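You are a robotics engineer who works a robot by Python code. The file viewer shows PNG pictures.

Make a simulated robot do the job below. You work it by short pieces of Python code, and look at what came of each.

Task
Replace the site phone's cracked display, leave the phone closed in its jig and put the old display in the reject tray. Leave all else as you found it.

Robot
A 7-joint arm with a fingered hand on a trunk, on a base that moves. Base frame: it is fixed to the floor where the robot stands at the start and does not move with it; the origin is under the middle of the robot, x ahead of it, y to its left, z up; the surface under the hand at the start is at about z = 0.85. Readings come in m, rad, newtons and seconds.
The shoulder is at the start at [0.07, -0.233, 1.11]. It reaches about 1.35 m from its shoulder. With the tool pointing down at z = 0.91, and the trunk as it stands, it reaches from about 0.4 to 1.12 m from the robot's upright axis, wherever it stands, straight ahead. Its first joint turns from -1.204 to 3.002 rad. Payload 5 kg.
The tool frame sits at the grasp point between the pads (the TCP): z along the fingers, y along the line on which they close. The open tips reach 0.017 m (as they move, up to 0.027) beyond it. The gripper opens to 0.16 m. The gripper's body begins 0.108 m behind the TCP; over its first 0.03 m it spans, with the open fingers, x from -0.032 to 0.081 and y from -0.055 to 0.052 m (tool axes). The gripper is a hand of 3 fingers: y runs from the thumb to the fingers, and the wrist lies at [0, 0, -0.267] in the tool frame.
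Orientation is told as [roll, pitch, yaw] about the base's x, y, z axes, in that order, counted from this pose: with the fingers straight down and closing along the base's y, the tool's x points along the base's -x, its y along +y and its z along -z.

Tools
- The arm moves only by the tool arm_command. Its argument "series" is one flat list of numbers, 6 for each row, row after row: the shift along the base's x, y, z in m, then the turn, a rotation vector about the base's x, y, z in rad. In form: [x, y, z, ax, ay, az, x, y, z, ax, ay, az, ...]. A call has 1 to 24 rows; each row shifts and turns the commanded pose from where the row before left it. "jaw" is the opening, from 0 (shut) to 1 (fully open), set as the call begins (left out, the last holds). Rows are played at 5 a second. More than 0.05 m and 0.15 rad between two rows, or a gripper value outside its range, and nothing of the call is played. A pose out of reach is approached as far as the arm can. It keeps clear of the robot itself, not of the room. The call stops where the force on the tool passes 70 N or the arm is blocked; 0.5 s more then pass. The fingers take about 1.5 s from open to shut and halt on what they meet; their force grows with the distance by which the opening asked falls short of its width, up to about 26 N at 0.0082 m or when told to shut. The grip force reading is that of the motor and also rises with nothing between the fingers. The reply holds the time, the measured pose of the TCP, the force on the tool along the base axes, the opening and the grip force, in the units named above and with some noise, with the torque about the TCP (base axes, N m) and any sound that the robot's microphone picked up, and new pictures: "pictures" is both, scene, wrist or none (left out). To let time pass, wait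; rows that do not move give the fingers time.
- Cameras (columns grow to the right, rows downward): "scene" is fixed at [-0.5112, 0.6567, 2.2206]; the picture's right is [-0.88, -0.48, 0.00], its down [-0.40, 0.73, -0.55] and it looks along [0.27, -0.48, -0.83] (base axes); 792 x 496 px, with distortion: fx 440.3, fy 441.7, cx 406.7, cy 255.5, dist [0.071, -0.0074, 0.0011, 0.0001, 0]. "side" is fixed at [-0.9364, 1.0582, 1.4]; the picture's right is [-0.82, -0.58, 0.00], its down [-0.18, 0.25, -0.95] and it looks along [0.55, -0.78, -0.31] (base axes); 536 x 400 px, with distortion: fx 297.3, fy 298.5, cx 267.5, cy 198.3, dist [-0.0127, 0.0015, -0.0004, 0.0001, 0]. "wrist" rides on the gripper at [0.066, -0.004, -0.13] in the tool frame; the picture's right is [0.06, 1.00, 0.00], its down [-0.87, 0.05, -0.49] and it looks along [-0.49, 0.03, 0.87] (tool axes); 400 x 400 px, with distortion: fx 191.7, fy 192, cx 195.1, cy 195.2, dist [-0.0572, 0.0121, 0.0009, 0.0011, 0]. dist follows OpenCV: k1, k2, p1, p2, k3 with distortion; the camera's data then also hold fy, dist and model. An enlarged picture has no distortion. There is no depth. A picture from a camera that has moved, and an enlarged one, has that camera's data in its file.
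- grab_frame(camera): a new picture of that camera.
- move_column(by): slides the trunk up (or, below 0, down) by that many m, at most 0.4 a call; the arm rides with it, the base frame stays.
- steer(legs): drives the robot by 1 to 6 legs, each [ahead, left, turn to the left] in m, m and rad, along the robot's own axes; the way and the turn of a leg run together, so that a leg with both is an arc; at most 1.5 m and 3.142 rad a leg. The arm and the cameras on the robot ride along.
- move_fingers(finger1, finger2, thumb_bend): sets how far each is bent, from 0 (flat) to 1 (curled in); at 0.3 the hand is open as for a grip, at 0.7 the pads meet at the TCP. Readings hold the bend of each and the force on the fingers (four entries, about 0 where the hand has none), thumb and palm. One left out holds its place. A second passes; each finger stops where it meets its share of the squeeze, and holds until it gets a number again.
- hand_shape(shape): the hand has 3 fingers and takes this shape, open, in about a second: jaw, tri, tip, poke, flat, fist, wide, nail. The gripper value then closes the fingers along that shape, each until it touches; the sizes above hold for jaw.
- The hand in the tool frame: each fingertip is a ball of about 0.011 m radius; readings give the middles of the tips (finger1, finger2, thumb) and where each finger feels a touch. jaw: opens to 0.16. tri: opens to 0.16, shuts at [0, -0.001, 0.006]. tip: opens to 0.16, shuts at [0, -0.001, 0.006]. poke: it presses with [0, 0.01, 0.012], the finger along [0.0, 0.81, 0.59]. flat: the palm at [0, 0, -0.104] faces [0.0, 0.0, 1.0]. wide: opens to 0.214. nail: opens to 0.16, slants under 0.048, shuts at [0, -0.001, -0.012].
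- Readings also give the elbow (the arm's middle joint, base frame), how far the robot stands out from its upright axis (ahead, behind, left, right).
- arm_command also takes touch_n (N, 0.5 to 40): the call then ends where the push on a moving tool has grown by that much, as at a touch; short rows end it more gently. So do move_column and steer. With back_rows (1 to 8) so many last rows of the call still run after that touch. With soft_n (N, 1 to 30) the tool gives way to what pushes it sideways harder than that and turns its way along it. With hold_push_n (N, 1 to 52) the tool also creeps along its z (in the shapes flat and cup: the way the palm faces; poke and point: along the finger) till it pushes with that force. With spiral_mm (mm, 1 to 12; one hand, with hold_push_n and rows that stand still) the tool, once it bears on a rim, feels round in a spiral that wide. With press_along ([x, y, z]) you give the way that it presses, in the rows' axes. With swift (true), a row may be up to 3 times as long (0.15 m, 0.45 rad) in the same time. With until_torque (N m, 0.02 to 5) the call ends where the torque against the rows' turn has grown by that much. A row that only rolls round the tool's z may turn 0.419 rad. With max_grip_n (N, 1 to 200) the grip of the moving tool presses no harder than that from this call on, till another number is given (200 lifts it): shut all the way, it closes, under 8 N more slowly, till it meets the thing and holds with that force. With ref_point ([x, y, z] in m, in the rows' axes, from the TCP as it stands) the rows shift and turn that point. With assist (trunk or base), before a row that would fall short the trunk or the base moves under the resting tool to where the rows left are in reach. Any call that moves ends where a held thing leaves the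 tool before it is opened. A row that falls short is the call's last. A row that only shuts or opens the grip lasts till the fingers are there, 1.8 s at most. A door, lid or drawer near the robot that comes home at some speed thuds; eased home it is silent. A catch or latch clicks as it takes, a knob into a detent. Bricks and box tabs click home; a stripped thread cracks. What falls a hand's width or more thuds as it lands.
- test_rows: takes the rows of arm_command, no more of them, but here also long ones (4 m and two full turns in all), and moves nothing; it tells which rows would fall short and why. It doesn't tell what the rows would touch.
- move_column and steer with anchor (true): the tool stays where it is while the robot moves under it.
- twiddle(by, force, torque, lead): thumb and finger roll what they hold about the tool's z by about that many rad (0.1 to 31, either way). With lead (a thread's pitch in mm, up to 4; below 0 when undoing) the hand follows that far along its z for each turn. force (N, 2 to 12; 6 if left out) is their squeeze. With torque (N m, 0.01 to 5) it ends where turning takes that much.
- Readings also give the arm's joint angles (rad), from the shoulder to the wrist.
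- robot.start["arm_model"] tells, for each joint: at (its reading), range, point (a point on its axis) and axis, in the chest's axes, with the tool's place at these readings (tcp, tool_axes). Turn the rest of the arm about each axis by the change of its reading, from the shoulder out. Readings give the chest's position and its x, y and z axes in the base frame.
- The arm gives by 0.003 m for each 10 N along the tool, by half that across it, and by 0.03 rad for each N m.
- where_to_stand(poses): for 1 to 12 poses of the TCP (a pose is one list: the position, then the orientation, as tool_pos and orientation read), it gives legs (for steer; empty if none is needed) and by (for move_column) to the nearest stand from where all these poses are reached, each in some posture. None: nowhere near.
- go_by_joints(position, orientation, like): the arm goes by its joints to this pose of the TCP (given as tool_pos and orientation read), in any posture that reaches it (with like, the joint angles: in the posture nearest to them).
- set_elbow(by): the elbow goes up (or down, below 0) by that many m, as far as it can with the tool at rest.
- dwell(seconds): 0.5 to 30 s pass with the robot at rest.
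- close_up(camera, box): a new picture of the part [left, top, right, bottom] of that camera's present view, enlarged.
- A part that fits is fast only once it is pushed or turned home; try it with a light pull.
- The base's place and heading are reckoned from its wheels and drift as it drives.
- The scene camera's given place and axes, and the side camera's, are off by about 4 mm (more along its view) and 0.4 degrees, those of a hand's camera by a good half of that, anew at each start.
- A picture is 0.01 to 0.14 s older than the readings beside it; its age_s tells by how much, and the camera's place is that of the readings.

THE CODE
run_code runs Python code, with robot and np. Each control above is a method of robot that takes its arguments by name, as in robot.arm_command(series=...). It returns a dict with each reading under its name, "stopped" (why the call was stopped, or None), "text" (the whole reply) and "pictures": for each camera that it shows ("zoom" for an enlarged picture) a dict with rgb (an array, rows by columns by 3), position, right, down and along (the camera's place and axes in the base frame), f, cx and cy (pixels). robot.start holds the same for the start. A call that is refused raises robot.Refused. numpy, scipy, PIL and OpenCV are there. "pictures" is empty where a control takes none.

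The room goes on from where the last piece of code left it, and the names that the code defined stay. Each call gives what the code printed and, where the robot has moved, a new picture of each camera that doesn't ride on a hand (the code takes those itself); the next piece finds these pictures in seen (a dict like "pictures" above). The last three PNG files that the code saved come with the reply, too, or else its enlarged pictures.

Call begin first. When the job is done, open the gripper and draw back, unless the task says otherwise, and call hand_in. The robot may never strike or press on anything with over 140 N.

Request:
begin()

```text
The code runs in /workdir/runs/start0.
time_s: 0.0
tool_pos: [0.652, -0.2366, 1.0371]
orientation: [0.003, -0.002, 0.001]
contact_force: [0.5, 0.3, -0.4]
moment: [0.01, 0.03, -0.03]
opening: 0.16
grasp_force: 0.1
shape: jaw
bend: [0.3, 0.3, 0.3]
finger forces: [0.1, 0.1, 0.1, 0.0, 0.0, 0.0]
fingertips: [[0.0157, 0.0899, 0.0074], [-0.0148, 0.0893, 0.0073], [0.0001, -0.0916, 0.0053]]
joint angles: [2.349, 0.735, -1.984, 2.018, -1.461, 0.559, 1.194]
elbow: [0.3944, -0.5833, 1.4069]
trunk travel left (down, up): [-0.5, 0.44]
robot x, y, heading: [0.0004, 0.0016, 0.002]
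stands out: [0.715, 0.28, 0.28, 0.683]
chest position: [0.0048, -0.0044, 1.1097]
chest axes: [[1.0, 0.0, -0.0038], [0.0, 1.0, 0.004], [0.0038, -0.004, 1.0]]
at 0 s; pictures: scene, side
```

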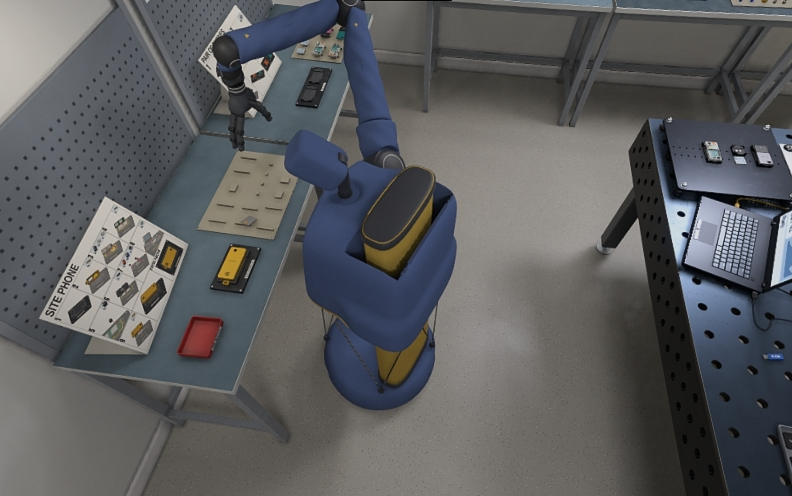

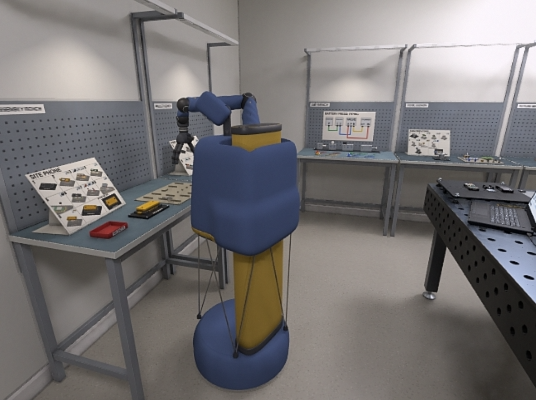

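```python
from PIL import Image
import cv2
def save(p,name,scale=1):
    im=Image.fromarray(np.asarray(p['rgb']).astype(np.uint8))
    if scale!=1: im=im.resize((int(im.width*scale),int(im.height*scale)),Image.LANCZOS)
    im.save(name)
for nm,box in [('a',[35,190,195,360]),('b',[170,230,280,370]),('c',[190,140,310,250])]:
    r=robot.close_up(camera='scene',box=box)
    p=r['pictures']['zoom']; print({k:(v if k!='rgb' else v.shape) for k,v in p.items()})
    save(p,nm+'.png')
print(robot.start.keys())
print(robot.start['arm_model'])
```

```text
{'position': array([-0.5112,  0.6567,  2.2206]), 'right': array([-0.8765, -0.4814,  0.    ]), 'down': array([-0.4014,  0.7309, -0.552 ]), 'along': array([ 0.2657, -0.4838, -0.8338]), 'f': 1318.1, 'cx': 1187.3, 'cy': 192.6, 'age_s': 0.047, 'rgb': (498, 792, 3)}
{'position': array([-0.5112,  0.6567,  2.2206]), 'right': array([-0.8765, -0.4814,  0.    ]), 'down': array([-0.4014,  0.7309, -0.552 ]), 'along': array([ 0.2657, -0.4838, -0.8338]), 'f': 1587.4, 'cx': 1040.5, 'cy': 91.3, 'age_s': 0.047, 'rgb': (498, 792, 3)}
{'position': array([-0.5112,  0.6567,  2.2206]), 'right': array([-0.8765, -0.4814,  0.    ]), 'down': array([-0.4014,  0.7309, -0.552 ]), 'along': array([ 0.2657, -0.4838, -0.8338]), 'f': 2015.4, 'cx': 1103.7, 'cy': 523.3, 'age_s': 0.047, 'rgb': (498, 792, 3)}
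dict_keys(['stopped', 'text', 'time_s', 'tool_pos', 'orientation', 'contact_force', 'moment', 'opening', 'grasp_force', 'shape', 'bend', 'finger forces', 'fingertips', 'joint angles', 'elbow', 'trunk travel left (down, up)', 'robot x, y, heading', 'stands out', 'chest position', 'chest axes', 'pictures', 'arm_model'])
{'at': [2.34939, 0.73496, -1.98444, 2.01795, -1.46102, 0.55763, 1.19363], 'range': [[-1.15192, 2.96706], [-0.40143, 2.56563], [-2.56563, 2.56563], [0.03491, 2.51327], [-1.46608, 1.46608], [-2.00713, 2.00713], [-3.00197, 3.00197]], 'point': [[0.0658, -0.1408, 0.0014], [0.0658, -0.2287, 0.0017], [0.1544, -0.3413, 0.0903], [0.3883, -0.5785, 0.3024], [0.5964, -0.2075, 0.2817], [0.6433, -0.2264, 0.2022], [0.6436, -0.2268, 0.1472]], 'axis': [[0.0, -1.0, 0.004], [0.705, -0.0029, -0.7092], [0.5262, -0.6685, 0.5257], [-0.4544, 0.3015, 0.8382], [0.7852, -0.3087, 0.5367], [0.3683, 0.9297, -0.0041], [0.0067, -0.0071, -1.0]], 'slides': [False, False, False, False, False, False, False], 'tcp': [0.6451, -0.2283, -0.0645], 'tool_axes': [[-1.0, 0.0, -0.0067], [0.0, 1.0, -0.0071], [0.0067, -0.0071, -1.0]]}
at 0 s; pictures: a.png, b.png, c.png
```

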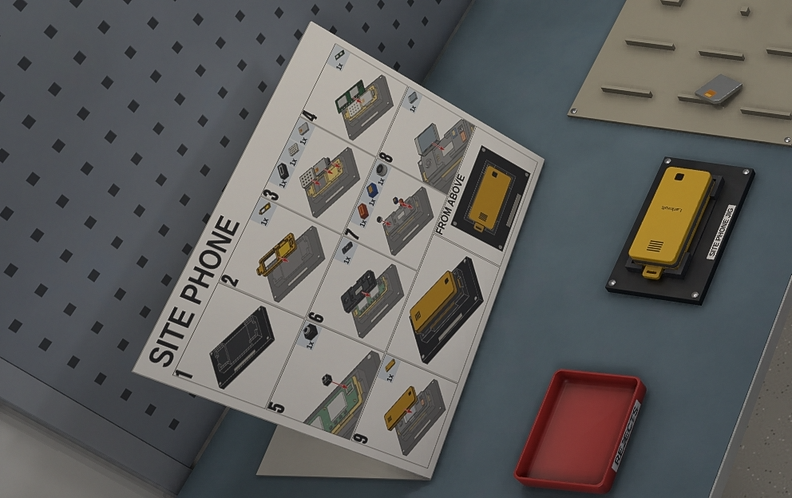

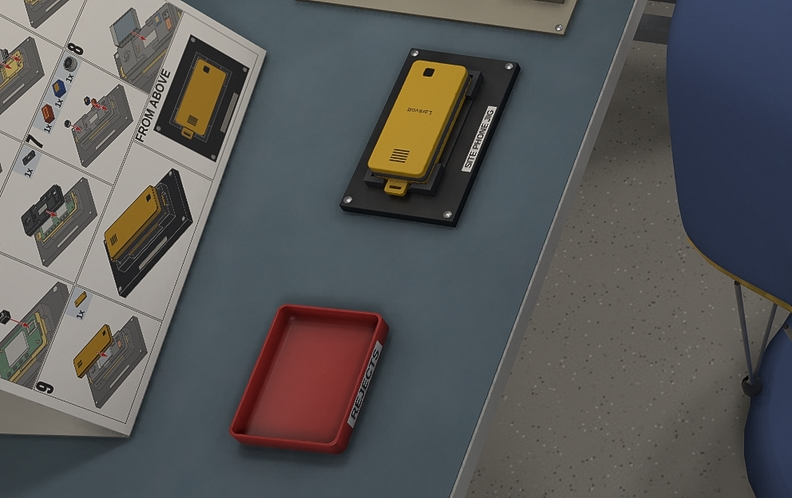

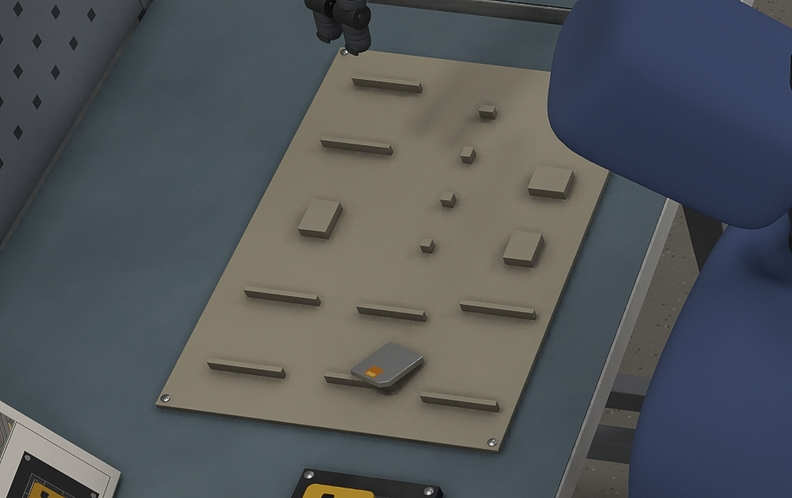

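```python
def zoom(cam,box):
    return robot.close_up(camera=cam,box=box)['pictures']['zoom']
p=zoom('side',[15,150,130,240]); save(p,'a.png',1.5); print(p['rgb'].shape,p['f'])
r=robot.grab_frame(camera='wrist'); p=r['pictures']['wrist']; save(p,'b.png',2)
print({k:(v if k!='rgb' else v.shape) for k,v in p.items()})
p=zoom('scene',[200,0,360,140]); save(p,'c.png',1.5)
```

```text
(396, 536, 3) 1300.3
{'position': array([ 0.588 , -0.2419,  1.1684]), 'right': array([-0.0618,  0.9981,  0.0015]), 'down': array([0.8697, 0.0532, 0.4908]), 'along': array([ 0.4898,  0.0317, -0.8712]), 'f': 191.7, 'cx': 195.1, 'cy': 195.2, 'fy': 192.0, 'dist': array([-0.0572,  0.0121,  0.0009,  0.0011,  0.    ]), 'model': 'radial', 'age_s': 0.052, 'rgb': (400, 400, 3)}
at 0 s; pictures: a.png, b.png, c.png
```

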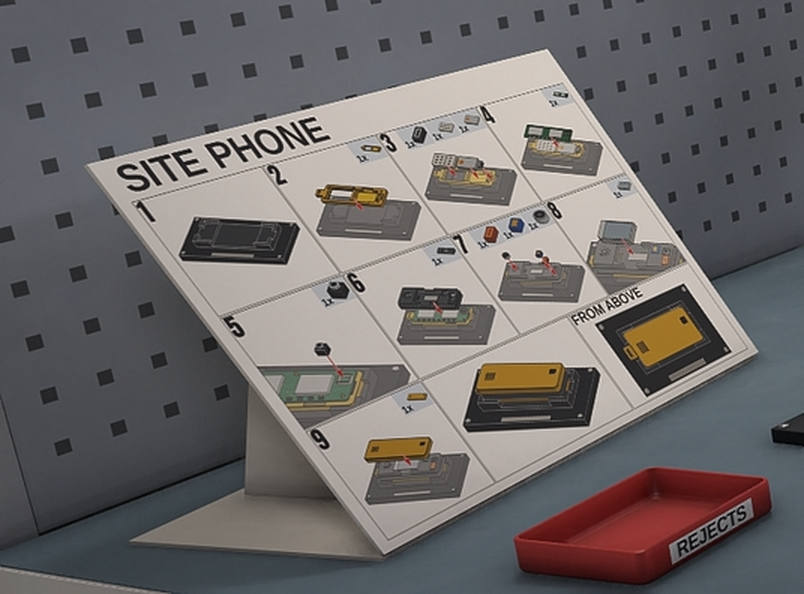

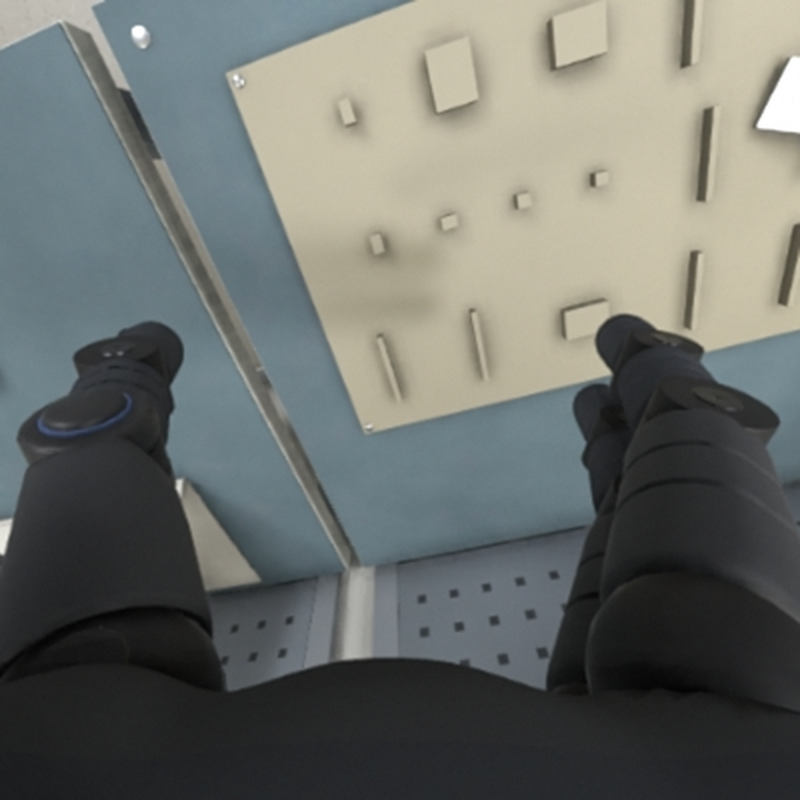

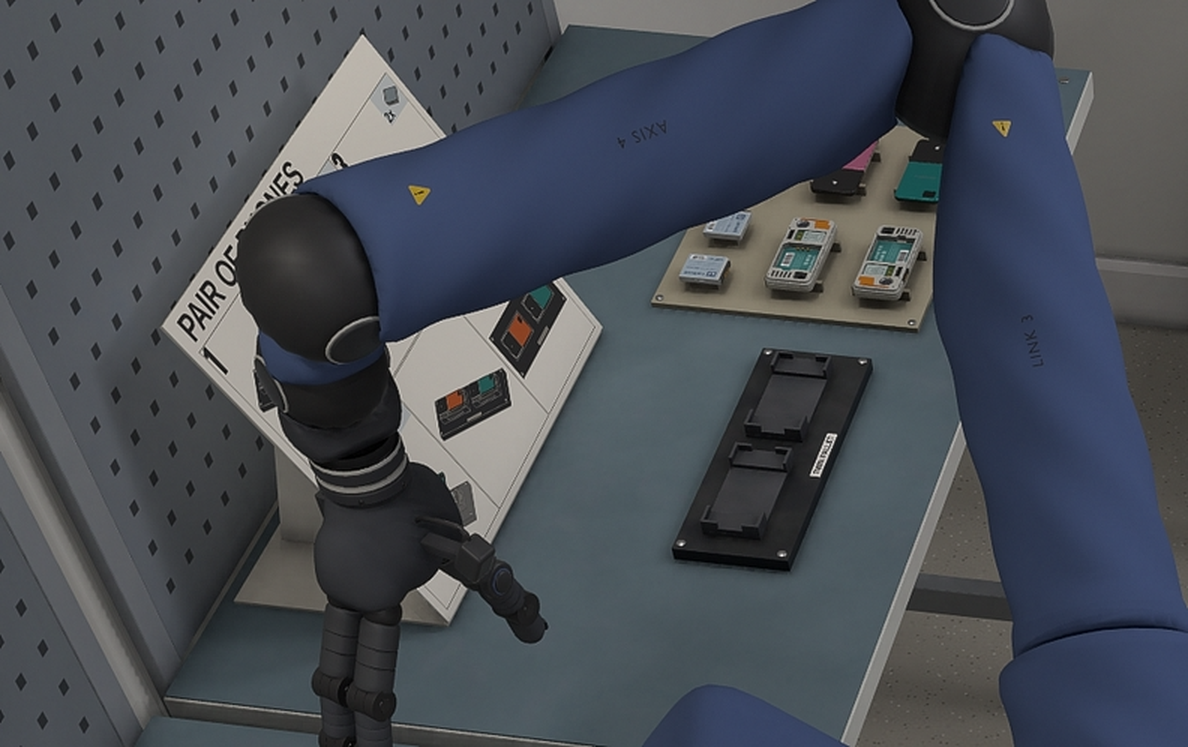

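```python
from scipy.spatial.transform import Rotation as Rot
def ray(p,u,v):
    f=p['f']; fy=p.get('fy',f)
    if 'dist' in p and p['dist'] is not None:
        K=np.array([[f,0,p['cx']],[0,fy,p['cy']],[0,0,1.]])
        xy=cv2.undistortPointsIter(np.array([[[u,v]]],float),K,np.array(p['dist'],float),None,None,(3,50,1e-9))[0,0]
    else: xy=[(u-p['cx'])/f,(v-p['cy'])/fy]
    d=np.array(p['right'])*xy[0]+np.array(p['down'])*xy[1]+np.array(p['along'])
    return np.array(p['position'],float),d/np.linalg.norm(d)
def onz(p,u,v,z):
    o,d=ray(p,u,v); return o+d*(z-o[2])/d[2]
def proj(p,X):
    X=np.atleast_2d(np.array(X,float))-np.array(p['position'])
    R=np.array([p['right'],p['down'],p['along']]); c=X@R.T
    x=c[:,0]/c[:,2]; y=c[:,1]/c[:,2]
    if 'dist' in p and p['dist'] is not None:
        k1,k2,p1,p2,k3=p['dist']; r2=x*x+y*y; s=1+k1*r2+k2*r2**2+k3*r2**3
        x,y=x*s+2*p1*x*y+p2*(r2+2*x*x), y*s+p1*(r2+2*y*y)+2*p2*x*y
    return np.stack([x*p['f']+p['cx'],y*p.get('fy',p['f'])+p['cy']],1)
def tri(obs):
    A=np.zeros((3,3));b=np.zeros(3)
    for p,u,v in obs:
        o,d=ray(p,u,v); M=np.eye(3)-np.outer(d,d); A+=M; b+=M@o
    X=np.linalg.solve(A,b)
    return X,[np.round(proj(p,X)[0]-[u,v],1) for p,u,v in obs]
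np.set_printoptions(precision=4,suppress=True,linewidth=150)
sc=robot.start['pictures']['scene']; print({k:(v if k!='rgb' else v.shape) for k,v in sc.items()})
for nm,(u,v) in dict(mat_fl=(199,229),mat_fr=(275,239),mat_bl=(237,151),phone=(233,265),tray=(201,337),cardbl=(148,353),cardbr=(188,245),benchc=(234,391),benchc2=(55,366),disp=(248,221)).items():
    print(nm,onz(sc,u,v,0.85))
for i,box in enumerate([[50,270,140,350],[80,215,170,295],[130,230,200,330]]):
    p=zoom('scene',box); print(p['f'])
    im=Image.fromarray(p['rgb']).rotate(-65,expand=True,resample=Image.BICUBIC); im=im.resize((int(im.width*1.4),int(im.height*1.4)),Image.LANCZOS); im.save('abc'[i]+'.png')
```

```text
{'position': array([-0.5112,  0.6567,  2.2206]), 'right': array([-0.8765, -0.4814,  0.    ]), 'down': array([-0.4014,  0.7309, -0.552 ]), 'along': array([ 0.2657, -0.4838, -0.8338]), 'f': 440.3, 'cx': 406.7, 'cy': 255.5, 'fy': 441.7, 'dist': array([ 0.071 , -0.0074,  0.0011,  0.0001,  0.    ]), 'model': 'radial', 'age_s': 0.047, 'rgb': (496, 792, 3)}
mat_fl [0.6812 0.1375 0.85  ]
mat_fr [0.4009 0.0367 0.85  ]
mat_bl [ 0.8363 -0.2602  0.85  ]
phone [0.4605 0.2021 0.85  ]
tray [0.363  0.4655 0.85  ]
cardbl [0.4696 0.5832 0.85  ]
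cardbr [0.6637 0.2128 0.85  ]
benchc [0.1504 0.5499 0.85  ]
benchc2 [0.6823 0.7414 0.85  ]
disp [0.5456 0.0181 0.85  ]
2813.3
2804.7
2235.5
at 0 s; pictures: a.png, b.png, c.png
```

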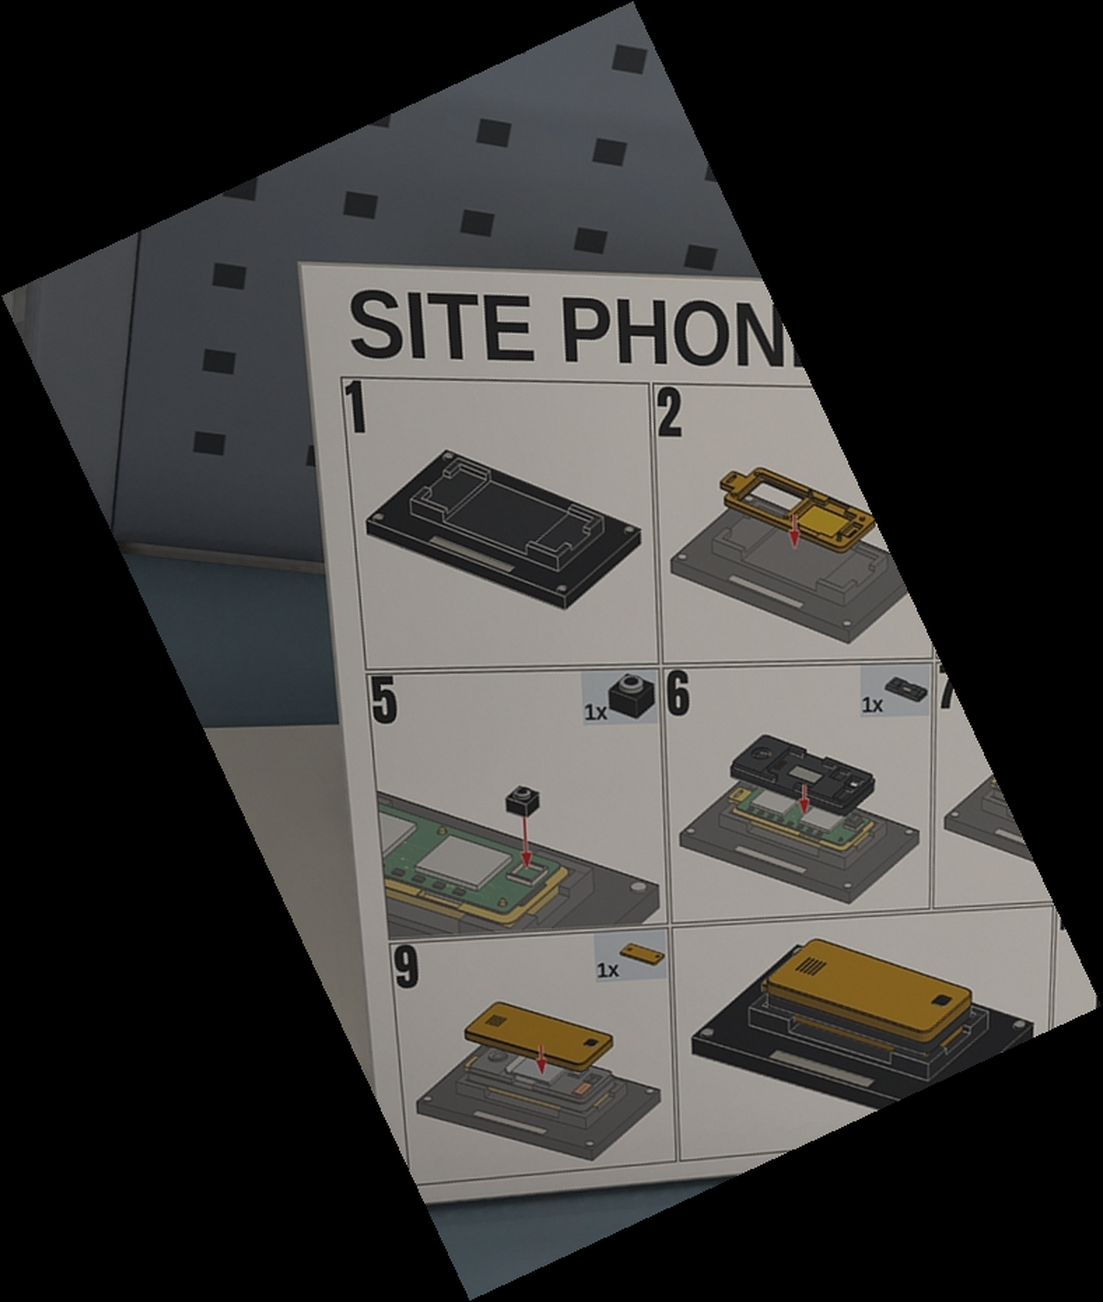

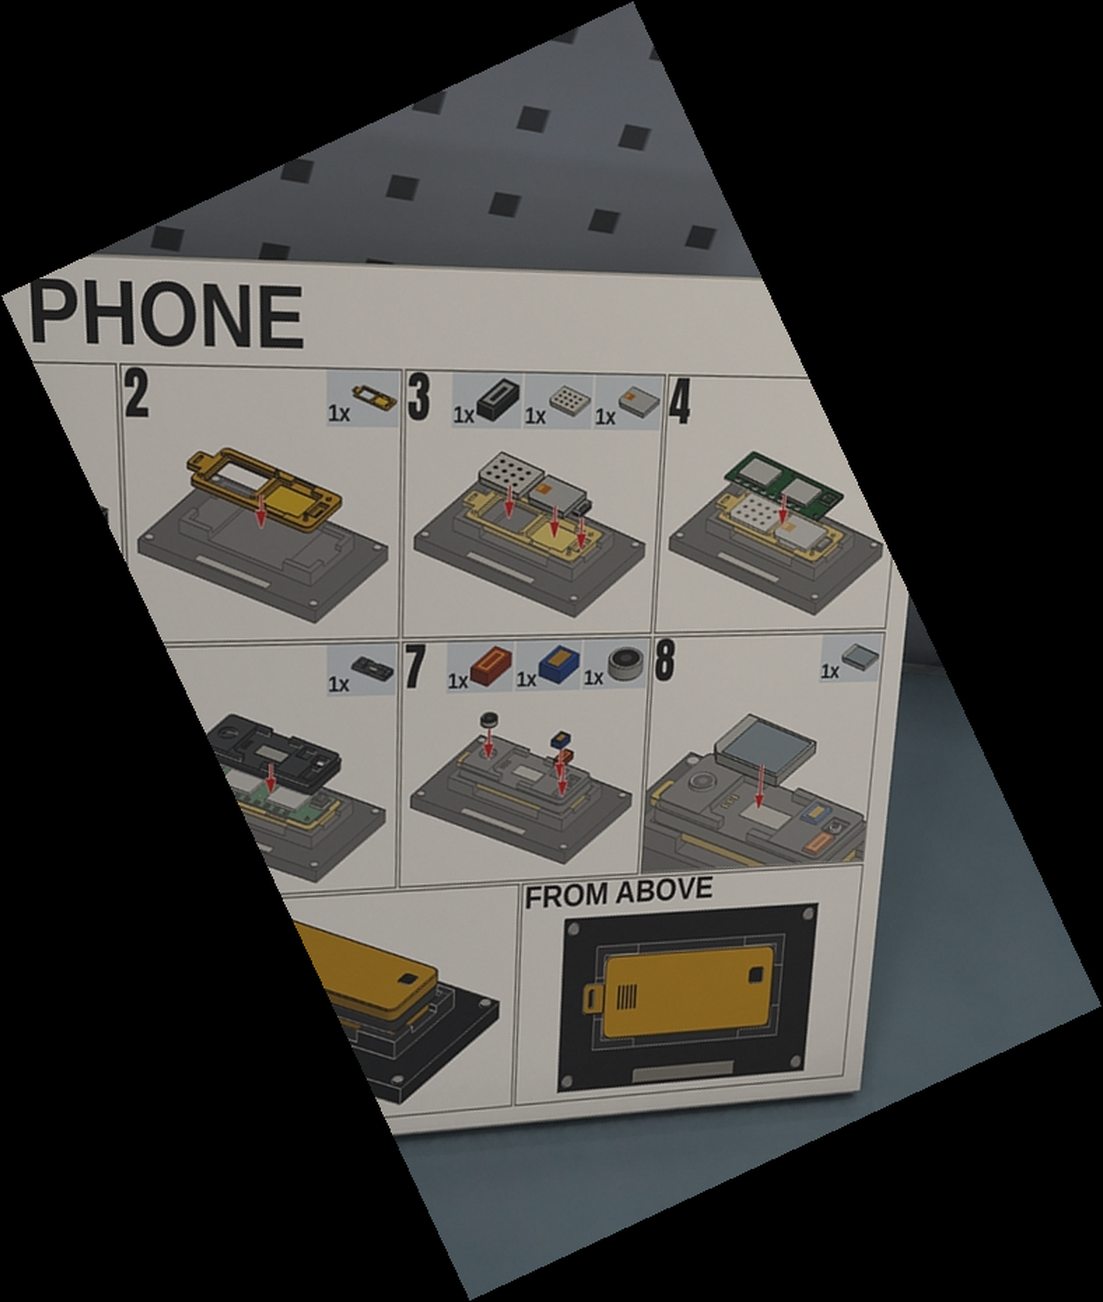

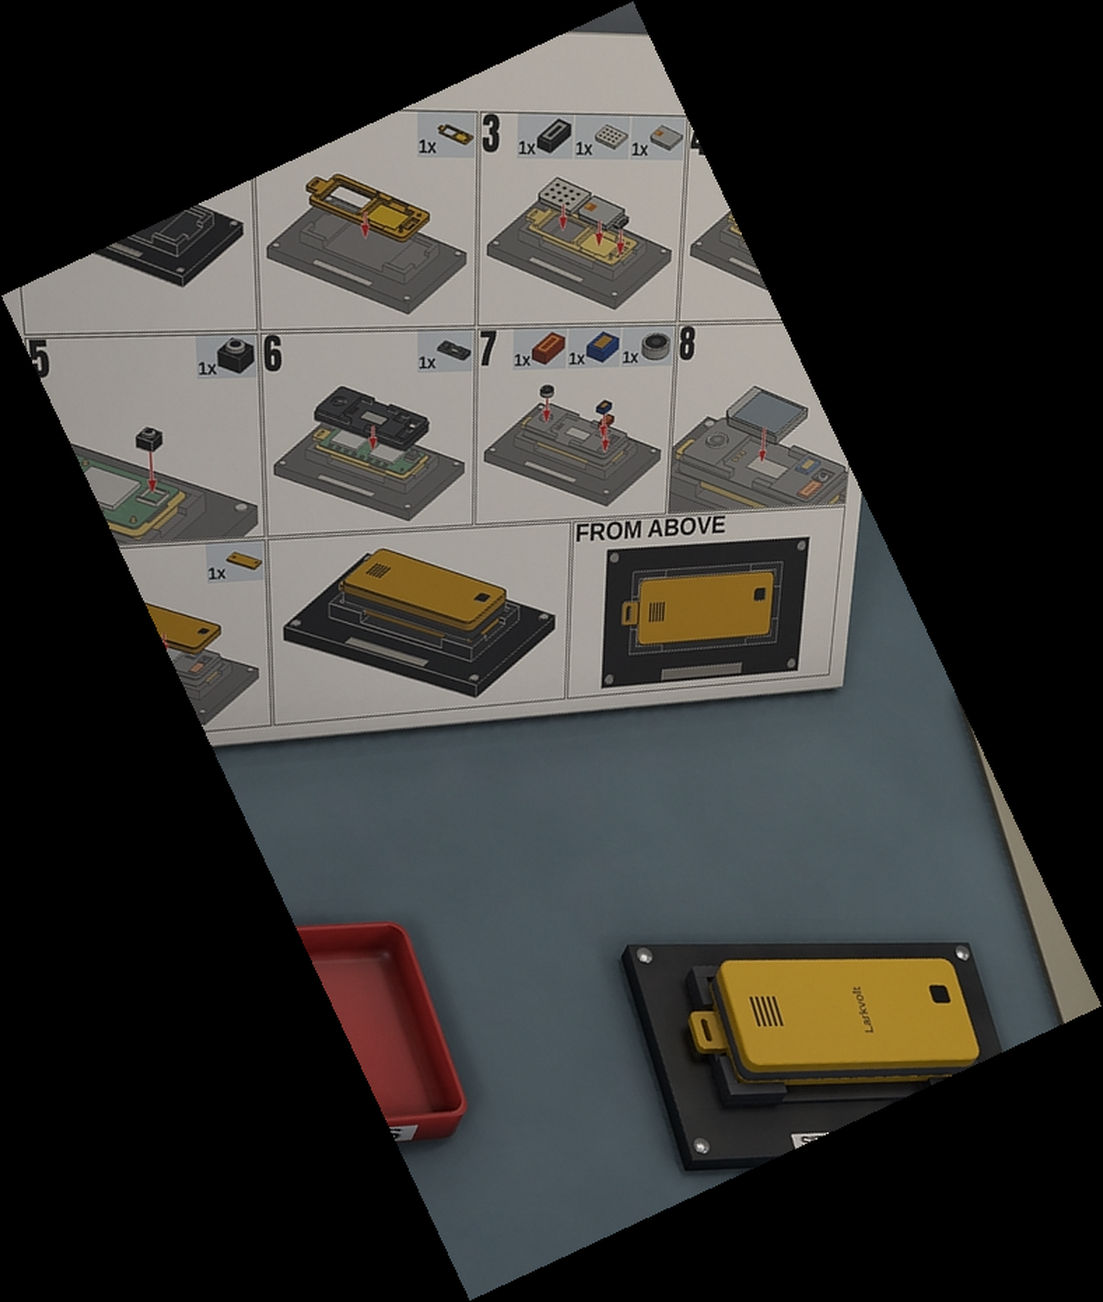

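```python
import time
R0=np.diag([-1.,1,-1])
def Rof(rpy): return Rot.from_euler('xyz',rpy).as_matrix()@R0
def rpyof(R): return Rot.from_matrix(R@R0.T).as_euler('xyz')
TH=np.radians(19.8)
last=robot.start
def rows_to(p0,Ra,p1,Rb,step=0.04,astep=0.12,n=None):
    dp=np.array(p1,float)-np.array(p0,float); rv=Rot.from_matrix(Rb@Ra.T).as_rotvec()
    if n is None: n=int(max(1,np.ceil(np.linalg.norm(dp)/step),np.ceil(np.linalg.norm(rv)/astep)))
    return [list(dp/n)+list(rv/n) for i in range(n)]
def flat(rows): return [float(x) for r in rows for x in r]
p0=np.array(last['tool_pos']);Ra=Rof(last['orientation'])
for yaw in [TH,TH-np.pi/2,TH+np.pi/2]:
  for nm,P in dict(phone=[0.45,0.205,0.89],tray=[0.363,0.4655,0.88],disp=[0.54,0.02,0.87],matfar=[0.7,-0.25,0.87],matnear=[0.46,0.02,0.87]).items():
    rows=rows_to(p0,Ra,[P[0],P[1],1.03],Rof([0,0,yaw]),n=10)+[[0,0,(P[2]-1.03)/2,0,0,0]]*2
    r=robot.test_rows(series=flat(rows)); print(round(yaw,2),nm,r['text'][:400])
```

```text
0.35 phone every row is in reach
fingertips at the last pose, as now bent (base frame): [[0.405, 0.286, 0.885], [0.434, 0.296, 0.885], [0.481, 0.12, 0.887]]
0.35 tray would fall short: row 10, 11, 12 (row 10: the arm would meet the robot's body; short by 0.073 m and 0.035 rad; no clear posture reaches the last pose from here; it does with the base 0.0 m ahead and 0.1 to the left; it does with the tool turned by [0.105, 0.244, 0.0] rad about the base axes; with assist the robot looks for a place from which the rows are in reach)
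fingertips at the last pose, as n
0.35 disp every row is in reach
fingertips at the last pose, as now bent (base frame): [[0.495, 0.101, 0.865], [0.524, 0.111, 0.865], [0.571, -0.065, 0.867]]
0.35 matfar every row is in reach
fingertips at the last pose, as now bent (base frame): [[0.655, -0.169, 0.865], [0.684, -0.159, 0.865], [0.731, -0.335, 0.867]]
0.35 matnear every row is in reach
fingertips at the last pose, as now bent (base frame): [[0.415, 0.101, 0.865], [0.444, 0.111, 0.865], [0.491, -0.065, 0.867]]
-1.23 phone would fall short: row 9, 10, 11, 12 (row 9: joint 5, 7 at its end (1 is at the shoulder); short by 0.026 m and 0.07 rad; another posture of the arm reaches the last pose; with assist the robot looks for a place from which the rows are in reach)
fingertips at the last pose, as now bent (base frame): [[0.53, 0.251, 0.885], [0.54, 0.223, 0.885], [0.363, 0.175, 0.887]]
-1.23 tray would fall short: row 8, 9, 10, 11, 12 (row 8: joint 5, 7 at its end (1 is at the shoulder); short by 0.017 m and 0.035 rad; no clear posture reaches the last pose from here; it does with the base 0.071 m ahead and 0.071 to the left and the trunk moved by -0.3; it does with the tool turned by [0.227, 0.471, 0.0] rad about the base axes; with assist the robot looks for a place from which the rows a
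-1.23 disp would fall short: row 11, 12 (row 11: joint 5, 7 at its end (1 is at the shoulder); short by 0.051 m and 0.0 rad; the last pose is in reach with the trunk moved by -0.15 m; with assist the robot looks for a place from which the rows are in reach)
fingertips at the last pose, as now bent (base frame): [[0.62, 0.066, 0.865], [0.63, 0.038, 0.865], [0.453, -0.01, 0.867]]
-1.23 matfar every row is in reach
fingertips at the last pose, as now bent (base frame): [[0.78, -0.204, 0.865], [0.79, -0.232, 0.865], [0.613, -0.28, 0.867]]
-1.23 matnear would fall short: row 10, 11, 12 (row 10: joint 5, 7 at its end (1 is at the shoulder); short by 0.03 m and 0.122 rad; another posture of the arm reaches the last pose; with assist the robot looks for a place from which the rows are in reach)
fingertips at the last pose, as now bent (base frame): [[0.54, 0.066, 0.865], [0.55, 0.038, 0.865], [0.373, -0.01, 0.867]]
1.92 phone every row is in reach
fingertips at the last pose, as now bent (base frame): [[0.37, 0.162, 0.885], [0.36, 0.19, 0.885], [0.537, 0.237, 0.887]]
1.92 tray would fall short: row 9, 10, 11, 12 (row 9: the arm would meet the robot's body; short by 0.017 m and 0.052 rad; no clear posture reaches the last pose from here; it does with the base 0.0 m ahead and 0.1 to the left; it does with the tool turned by [0.105, 0.244, 0.0] rad about the base axes; with assist the robot looks for a place from which the rows are in reach)
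fingertips at the last pose, as
1.92 disp every row is in reach
fingertips at the last pose, as now bent (base frame): [[0.46, -0.023, 0.865], [0.45, 0.005, 0.865], [0.627, 0.052, 0.867]]
1.92 matfar every row is in reach
fingertips at the last pose, as now bent (base frame): [[0.62, -0.293, 0.865], [0.61, -0.265, 0.865], [0.787, -0.218, 0.867]]
1.92 matnear every row is in reach
fingertips at the last pose, as now bent (base frame): [[0.38, -0.023, 0.865], [0.37, 0.005, 0.865], [0.547, 0.052, 0.867]]
at 0 s; pictures: scene, side
```

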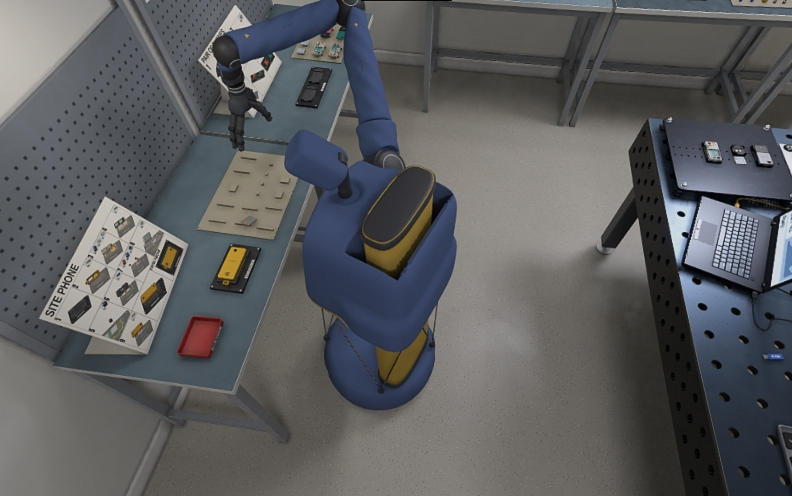

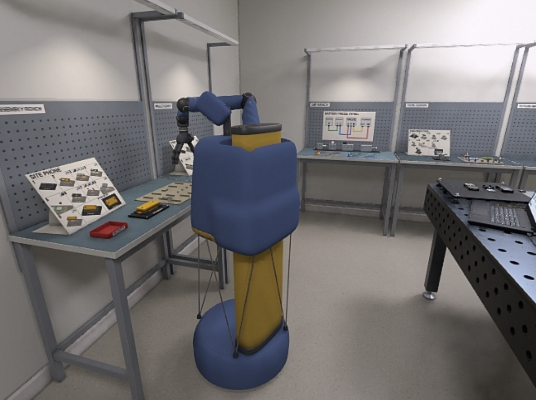

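```python
def Rz(a): return Rot.from_euler('z',a).as_matrix()
T=dict(phone=[0.45,0.205,0.89],tray=[0.363,0.4655,0.88],disp=[0.54,0.02,0.87],matfar=[0.68,0.06,0.87],matnear=[0.46,0.02,0.87],mat2=[0.6,-0.15,0.87])
for bx,by,ba in [(0,0,0.4),(0,0,0.6),(-0.08,0.0,0.5),(-0.1,0.1,0.35),(-0.14,0.2,0.35)]:
  out=[]
  for yaw in [TH,TH+np.pi/2]:
    for nm,P in T.items():
      Q=Rz(-ba)@(np.array(P)-[bx,by,0])
      rows=rows_to(p0,Ra,[Q[0],Q[1],1.03],Rof([0,0,yaw-ba]),n=10)+[[0,0,(P[2]-1.03)/2,0,0,0]]*2
      r=robot.test_rows(series=flat(rows)); 
      if not r['text'].startswith('every'): out.append((round(yaw,2),nm,r['text'][:110]))
  print(bx,by,ba,out)
```

```text
0 0 0.4 [(np.float64(0.35), 'matnear', 'would fall short: row 11, 12 (row 11: joint 1, 3, 4 at its end (1 is at the shoulder); short by 0.061 m and 0.'), (np.float64(1.92), 'matnear', 'would fall short: row 11, 12 (row 11: joint 4 at its end (1 is at the shoulder); short by 0.07 m and 0.0 rad; ')]
0 0 0.6 [(np.float64(0.35), 'disp', 'would fall short: row 12 (row 12: joint 3, 4 at its end (1 is at the shoulder); short by 0.072 m and 0.017 rad'), (np.float64(0.35), 'matnear', 'would fall short: row 9, 10, 11, 12 (row 9: joint 4 at its end (1 is at the shoulder); short by 0.016 m and 0.'), (np.float64(0.35), 'mat2', 'would fall short: row 8, 9, 10, 11, 12 (row 8: joint 1, 3, 5 at its end (1 is at the shoulder); short by 0.009'), (np.float64(1.92), 'disp', 'would fall short: row 11, 12 (row 11: joint 3, 4 at its end (1 is at the shoulder); short by 0.01 m and 0.0 ra'), (np.float64(1.92), 'matnear', 'would fall short: row 9, 10, 11, 12 (row 9: joint 4 at its end (1 is at the shoulder); short by 0.017 m and 0.'), (np.float64(1.92), 'mat2', 'would fall short: row 8, 9, 10, 11, 12 (row 8: joint 1, 5 at its end (1 is at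 the shoulder); short by 0.01 m a')]
-0.08 0.0 0.5 [(np.float64(0.35), 'mat2', 'would fall short: row 10 (row 10: joint 3, 5 at its end (1 is at the shoulder); short by 0.01 m and 0.0 rad; a'), (np.float64(1.92), 'mat2', 'would fall short: row 10 (row 10: joint 3, 5 at its end (1 is at the shoulder); short by 0.01 m and 0.052 rad;')]
-0.1 0.1 0.35 []
-0.14 0.2 0.35 [(np.float64(0.35), 'mat2', 'would fall short: row 8, 9, 10, 11, 12 (row 8: joint 3, 5 at its end (1 is at the shoulder); short by 0.027 m '), (np.float64(1.92), 'mat2', 'would fall short: row 8, 9, 10, 11, 12 (row 8: joint 3, 5 at its end (1 is at the shoulder); short by 0.026 m ')]
at 0 s; pictures: scene, side
```

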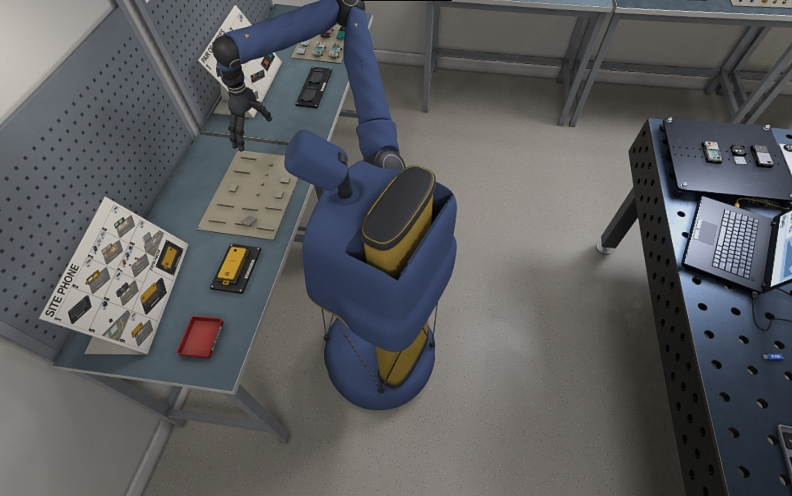

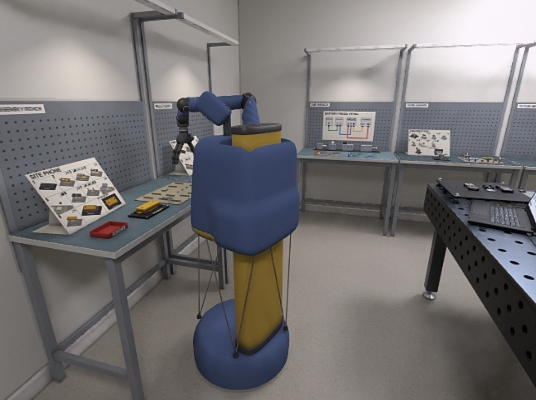

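```python
from scipy.optimize import least_squares
AM=robot.start['arm_model']; q0=np.array(AM['at']); RG=np.array(AM['range']); PT=np.array(AM['point']); AX=np.array(AM['axis']); AX/=np.linalg.norm(AX,axis=1)[:,None]
def fk(q):
    R=np.eye(3);t=np.zeros(3); pts=[]
    for i in range(7):
        pts.append(R@PT[i]+t)
        Ri=Rot.from_rotvec(AX[i]*(q[i]-q0[i])).as_matrix()
        t=R@(PT[i]-Ri@PT[i])+t; R=R@Ri
    return R@np.array(AM['tcp'])+t, R@np.array(AM['tool_axes']).T, pts
def ik(P,R,qi):
    mid=RG.mean(1);hw=(RG[:,1]-RG[:,0])/2
    def res(q):
        p,Rq,_=fk(q); return np.r_[(p-P)*300,Rot.from_matrix(Rq@R.T).as_rotvec()*100,((q-mid)/hw)**3]
    s=least_squares(res,np.clip(qi,RG[:,0]+.01,RG[:,1]-.01),bounds=(RG[:,0],RG[:,1])); return s.x,np.abs(s.fun[:6]).max()
bx,by,ba=-0.1,0.1,0.35
for dz in [0.1,0,-0.15,-0.3]:
  print('dz',dz)
  for nm in ['phone','tray','disp','mat2']:
   for zz in [0.88,1.0]:
    P=np.array(T[nm]);P[2]=zz;Q=Rz(-ba)@(P-[bx,by,0])-[0.005,-0.004,1.11+dz]
    q,e=ik(Q,Rof([0,0,TH+np.pi/2-ba]),q0); print(nm,zz,q.round(2),round(e,2),'margin',np.minimum(q-RG[:,0],RG[:,1]-q).min().round(2),'elb',(fk(q)[2][3]+[0,0,1.11+dz]).round(2))
```

```text
dz 0.1
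phone 0.88 [ 2.03  0.51 -2.08  2.29 -1.11  0.13  0.15] 0.01 margin 0.22 elb [ 0.53 -0.47  1.42]
phone 1.0 [ 2.24  0.53 -2.03  2.29 -1.12  0.37  0.15] 0.01 margin 0.22 elb [ 0.47 -0.48  1.51]
tray 0.88 [ 2.    0.   -1.96  1.96 -1.05  0.26  0.37] 0.01 margin 0.41 elb [ 0.58 -0.2   1.43]
tray 1.0 [ 2.19  0.04 -1.91  1.97 -1.03  0.46  0.38] 0.0 margin 0.43 elb [ 0.53 -0.21  1.53]
disp 0.88 [ 2.08  0.92 -2.17  2.28 -1.24  0.12 -0.28] 0.01 margin 0.23 elb [ 0.39 -0.66  1.37]
disp 1.0 [ 2.34  0.9  -2.2   2.28 -1.28  0.35 -0.28] 0.01 margin 0.19 elb [ 0.35 -0.65  1.46]
mat2 0.88 [ 2.14  1.25 -2.2   2.15 -1.4   0.1  -0.71] 0.01 margin 0.06 elb [ 0.25 -0.75  1.31]
mat2 1.0 [ 2.49  1.18 -2.37  2.15 -1.47  0.31 -0.71] 0.01 margin 0.0 elb [ 0.23 -0.74  1.39]
dz 0
phone 0.88 [ 2.21  0.53 -2.04  2.3  -1.12  0.33  0.15] 0.01 margin 0.21 elb [ 0.48 -0.48  1.4 ]
phone 1.0 [ 2.4   0.54 -2.    2.25 -1.15  0.57  0.11] 0.0 margin 0.27 elb [ 0.41 -0.49  1.47]
tray 0.88 [ 2.16  0.03 -1.92  1.97 -1.04  0.42  0.38] 0.0 margin 0.43 elb [ 0.54 -0.21  1.41]
tray 1.0 [ 2.33  0.06 -1.88  1.92 -1.04  0.63  0.35] 0.01 margin 0.42 elb [ 0.48 -0.23  1.49]
disp 0.88 [ 2.3   0.91 -2.2   2.28 -1.27  0.31 -0.28] 0.01 margin 0.19 elb [ 0.36 -0.65  1.34]
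disp 1.0 [ 2.53  0.86 -2.23  2.23 -1.32  0.54 -0.33] 0.01 margin 0.15 elb [ 0.31 -0.63  1.42]
mat2 0.88 [ 2.43  1.2  -2.33  2.15 -1.46  0.27 -0.71] 0.01 margin 0.0 elb [ 0.23 -0.74  1.27]
mat2 1.0 [ 2.75  1.07 -2.52  2.1  -1.47  0.49 -0.76] 0.02 margin 0.0 elb [ 0.2  -0.71  1.37]
dz -0.15
phone 0.88 [ 2.45  0.54 -1.99  2.22 -1.16  0.63  0.08] 0.0 margin 0.29 elb [ 0.39 -0.49  1.34]
phone 1.0 [ 2.64  0.51 -2.02  2.1  -1.21  0.85 -0.04] 0.01 margin 0.25 elb [ 0.32 -0.47  1.4 ]
tray 0.88 [ 2.38  0.07 -1.87  1.9  -1.05  0.68  0.33] 0.01 margin 0.42 elb [ 0.46 -0.23  1.36]
tray 1.0 [ 2.54  0.07 -1.88  1.79 -1.08  0.9   0.23] 0.01 margin 0.39 elb [ 0.39 -0.23  1.42]
disp 0.88 [ 2.59  0.84 -2.24  2.21 -1.33  0.6  -0.35] 0.01 margin 0.14 elb [ 0.29 -0.63  1.29]
disp 1.0 [ 2.79  0.74 -2.32  2.08 -1.37  0.81 -0.49] 0.01 margin 0.09 elb [ 0.24 -0.59  1.36]
mat2 0.88 [ 2.81  1.03 -2.56  2.08 -1.47  0.54 -0.78] 0.02 margin 0.0 elb [ 0.2  -0.7   1.25]
mat2 1.0 [ 2.93  0.9  -2.57  1.99 -1.47  0.7  -0.82] 7.29 margin 0.0 elb [ 0.17 -0.65  1.32]
dz -0.3
phone 0.88 [ 2.69  0.5  -2.04  2.06 -1.23  0.9  -0.08] 0.01 margin 0.24 elb [ 0.3  -0.47  1.26]
phone 1.0 [ 2.89  0.38 -2.2   1.86 -1.28  1.13 -0.32] 0.01 margin 0.08 elb [ 0.22 -0.4   1.32]
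tray 0.88 [ 2.59  0.07 -1.9   1.75 -1.09  0.95  0.19] 0.01 margin 0.38 elb [ 0.37 -0.23  1.28]
tray 1.0 [ 2.78  0.   -2.02  1.57 -1.11  1.21  0.01] 0.02 margin 0.19 elb [ 0.28 -0.19  1.33]
disp 0.88 [ 2.84  0.7  -2.35  2.03 -1.38  0.86 -0.53] 0.01 margin 0.09 elb [ 0.22 -0.57  1.23]
disp 1.0 [ 2.97  0.53 -2.47  1.83 -1.47  1.05 -0.77] 1.61 margin 0.0 elb [ 0.18 -0.49  1.3 ]
mat2 0.88 [ 2.96  0.87 -2.57  1.97 -1.47  0.73 -0.83] 9.08 margin 0.0 elb [ 0.17 -0.64  1.18]
mat2 1.0 [ 2.97  0.74 -2.57  1.79 -1.47  0.85 -0.91] 15.21 margin 0.0 elb [ 0.17 -0.59  1.23]
at 0 s; pictures: none, as the robot has not moved
```

```python
r=robot.steer(legs=[[-0.13,0.06,0],[0,0,0.345]]); print(r['text']); last=r
ps=[robot.dwell(seconds=0.5) for i in range(6)]
print(np.array([p['tool_pos']+p['orientation']+p['contact_force'] for p in ps]))
```

```text
time_s: 2.5
tool_pos: [0.5625, 0.0599, 1.0381]
orientation: [0.003, 0.002, 0.345]
contact_force: [0.2, -0.4, 0.2]
moment: [0.05, -0.01, -0.03]
opening: 0.1601
grasp_force: 0.1
shape: jaw
bend: [0.3, 0.3, 0.3]
finger forces: [0.0, 0.0, 0.0, 0.0, 0.0, 0.1]
fingertips: [[0.0153, 0.0895, 0.0064], [-0.0151, 0.0904, 0.0058], [0.0001, -0.0916, 0.0053]]
joint angles: [2.349, 0.737, -1.984, 2.018, -1.463, 0.559, 1.192]
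elbow: [0.4354, -0.3562, 1.4056]
trunk travel left (down, up): [-0.5, 0.44]
robot x, y, heading: [-0.1292, 0.0597, 0.347]
stands out: [0.715, 0.28, 0.28, 0.684]
chest position: [-0.1266, 0.0574, 1.1092]
chest axes: [[0.9409, 0.3387, -0.0035], [-0.3387, 0.9409, 0.0043], [0.0048, -0.0029, 1.0]]
[[ 0.5629  0.0604  1.0378  0.002   0.002   0.344  -0.8    -0.6     0.3   ]
 [ 0.5629  0.0602  1.0378  0.002   0.002   0.344  -0.1    -0.1     0.6   ]
 [ 0.5629  0.0601  1.0378  0.002   0.002   0.344   0.6     0.4    -0.1   ]
 [ 0.5629  0.0602  1.0378  0.002   0.002   0.344   0.5    -0.2     0.2   ]
 [ 0.5629  0.0602  1.0378  0.002   0.002   0.344   0.3    -0.6    -0.4   ]
 [ 0.5629  0.0602  1.0378  0.002   0.002   0.344   0.6    -0.1     0.3   ]]
at 6 s; pictures: scene, side
```

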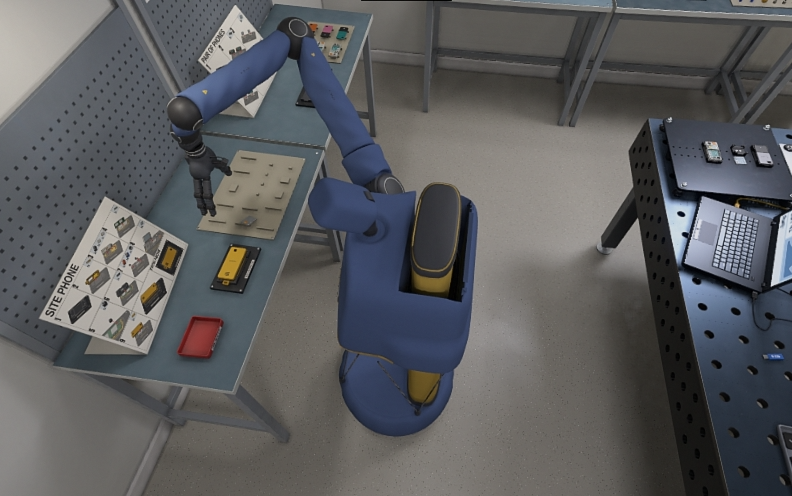

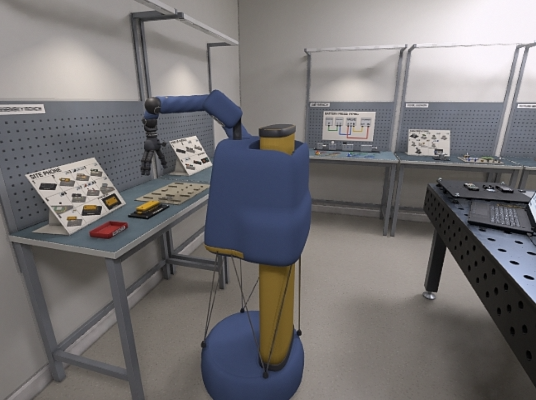

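```python
B=Rz(TH)
def W(u,v,z): return B@np.array([u,v,z],float)
def U(P): return B.T@np.array(P,float)
def RT(yawdeg=90,tilt_u=0,tilt_v=0):
    # tool orientation: yaw relative to the bench; tilts (deg) about bench u and v axes
    return B@Rot.from_rotvec(np.radians([tilt_u,tilt_v,0])).as_matrix()@Rof([0,0,np.radians(yawdeg)])
def cur():
    return np.array(last['tool_pos']),Rof(last['orientation'])
def st(r=None,tag=''):
    r=r or last
    e=np.degrees(Rot.from_matrix(B.T@Rof(r['orientation'])@R0.T).as_euler('xyz'))
    extra=[l for l in r['text'].split('\n') if not any(l.startswith(k) for k in ['time_s','tool_pos','orientation','contact_force','moment','opening','grasp_force','shape','bend','finger forces','fingertips','joint angles','elbow','trunk travel','robot x','stands out','chest '])]
    print(tag,'uvz',(U(r['tool_pos'])*1000).round(1),'rpy',e.round(2),'F',U(r['contact_force']).round(1),'op',round(r['opening']*1000,1),'g',r['grasp_force'],'ff',r['finger forces'],'|',' '.join(extra))
def cmd(rows,**kw):
    global last
    last=robot.arm_command(series=flat(rows),**kw); return last
def goto(P,R=None,step=0.03,astep=0.1,fix=1,**kw):
    p,Rc=cur()
    if R is None: R=Rc
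    rows=rows_to(p,Rc,P,R,step,astep)
    while rows:
        cmd(rows[:24],**kw); rows=rows[24:]
        if last['stopped']: st(tag='STOPPED'); return last
    for i in range(fix):
        p,Rc=cur(); 
        if np.linalg.norm(p-P)>0.02: st(tag='FAR'); return last
        cmd(rows_to(p,Rc,P,R,step,astep)+[[0]*6],**kw)
    return last
def wrist():
    return robot.grab_frame(camera='wrist')['pictures']['wrist']
last=ps[-1]
print(U([0.45,0.205,0]),U([0.363,0.4655,0]),U([0.4696,0.5832,0]),U([0.6637,0.2128,0]))
goto(W(0.495,0.02,1.03),RT(90),fix=0); st()
goto(W(0.495,0.05,0.98),RT(90),fix=0); st()
cmd([[0]*6]*2); st()
print(last['joint angles'])
p=wrist(); save(p,'a.png',2)
```

```text
[0.4928 0.0404 0.    ] [0.4992 0.315  0.    ] [0.6394 0.3897 0.    ] [ 0.6965 -0.0246  0.    ]
 uvz [ 494.9   20.2 1032. ] rpy [-0.17  0.11 89.75] F [ 0.4 -0.5  0.4] op 160.1 g 0.1 ff [0.1, 0.1, 0.1, 0.0, 0.0, 0.0] | joints allow a turn about the tool's z of: [2.967, -3.142]
 uvz [492.6  49.  978.3] rpy [ 0.11 -0.23 90.32] F [ 0.1 -1.   0.7] op 160.1 g 0.0 ff [0.1, 0.1, 0.1, 0.0, 0.1, 0.1] | joints allow a turn about the tool's z of: [2.967, -3.142]
 uvz [492.6  49.2 978.4] rpy [ 0.   -0.34 90.32] F [ 0.3  0.5 -0.5] op 160.1 g 0.0 ff [0.0, 0.0, 0.0, 0.0, 0.0, 0.0] | mean force: [-0.23, -0.04, -0.14] joints allow a turn about the tool's z of: [2.967, -3.142]
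[2.382, 0.436, -2.053, 2.143, -1.082, 0.553, 0.091]
at 11 s; pictures: scene, side, a.png
```

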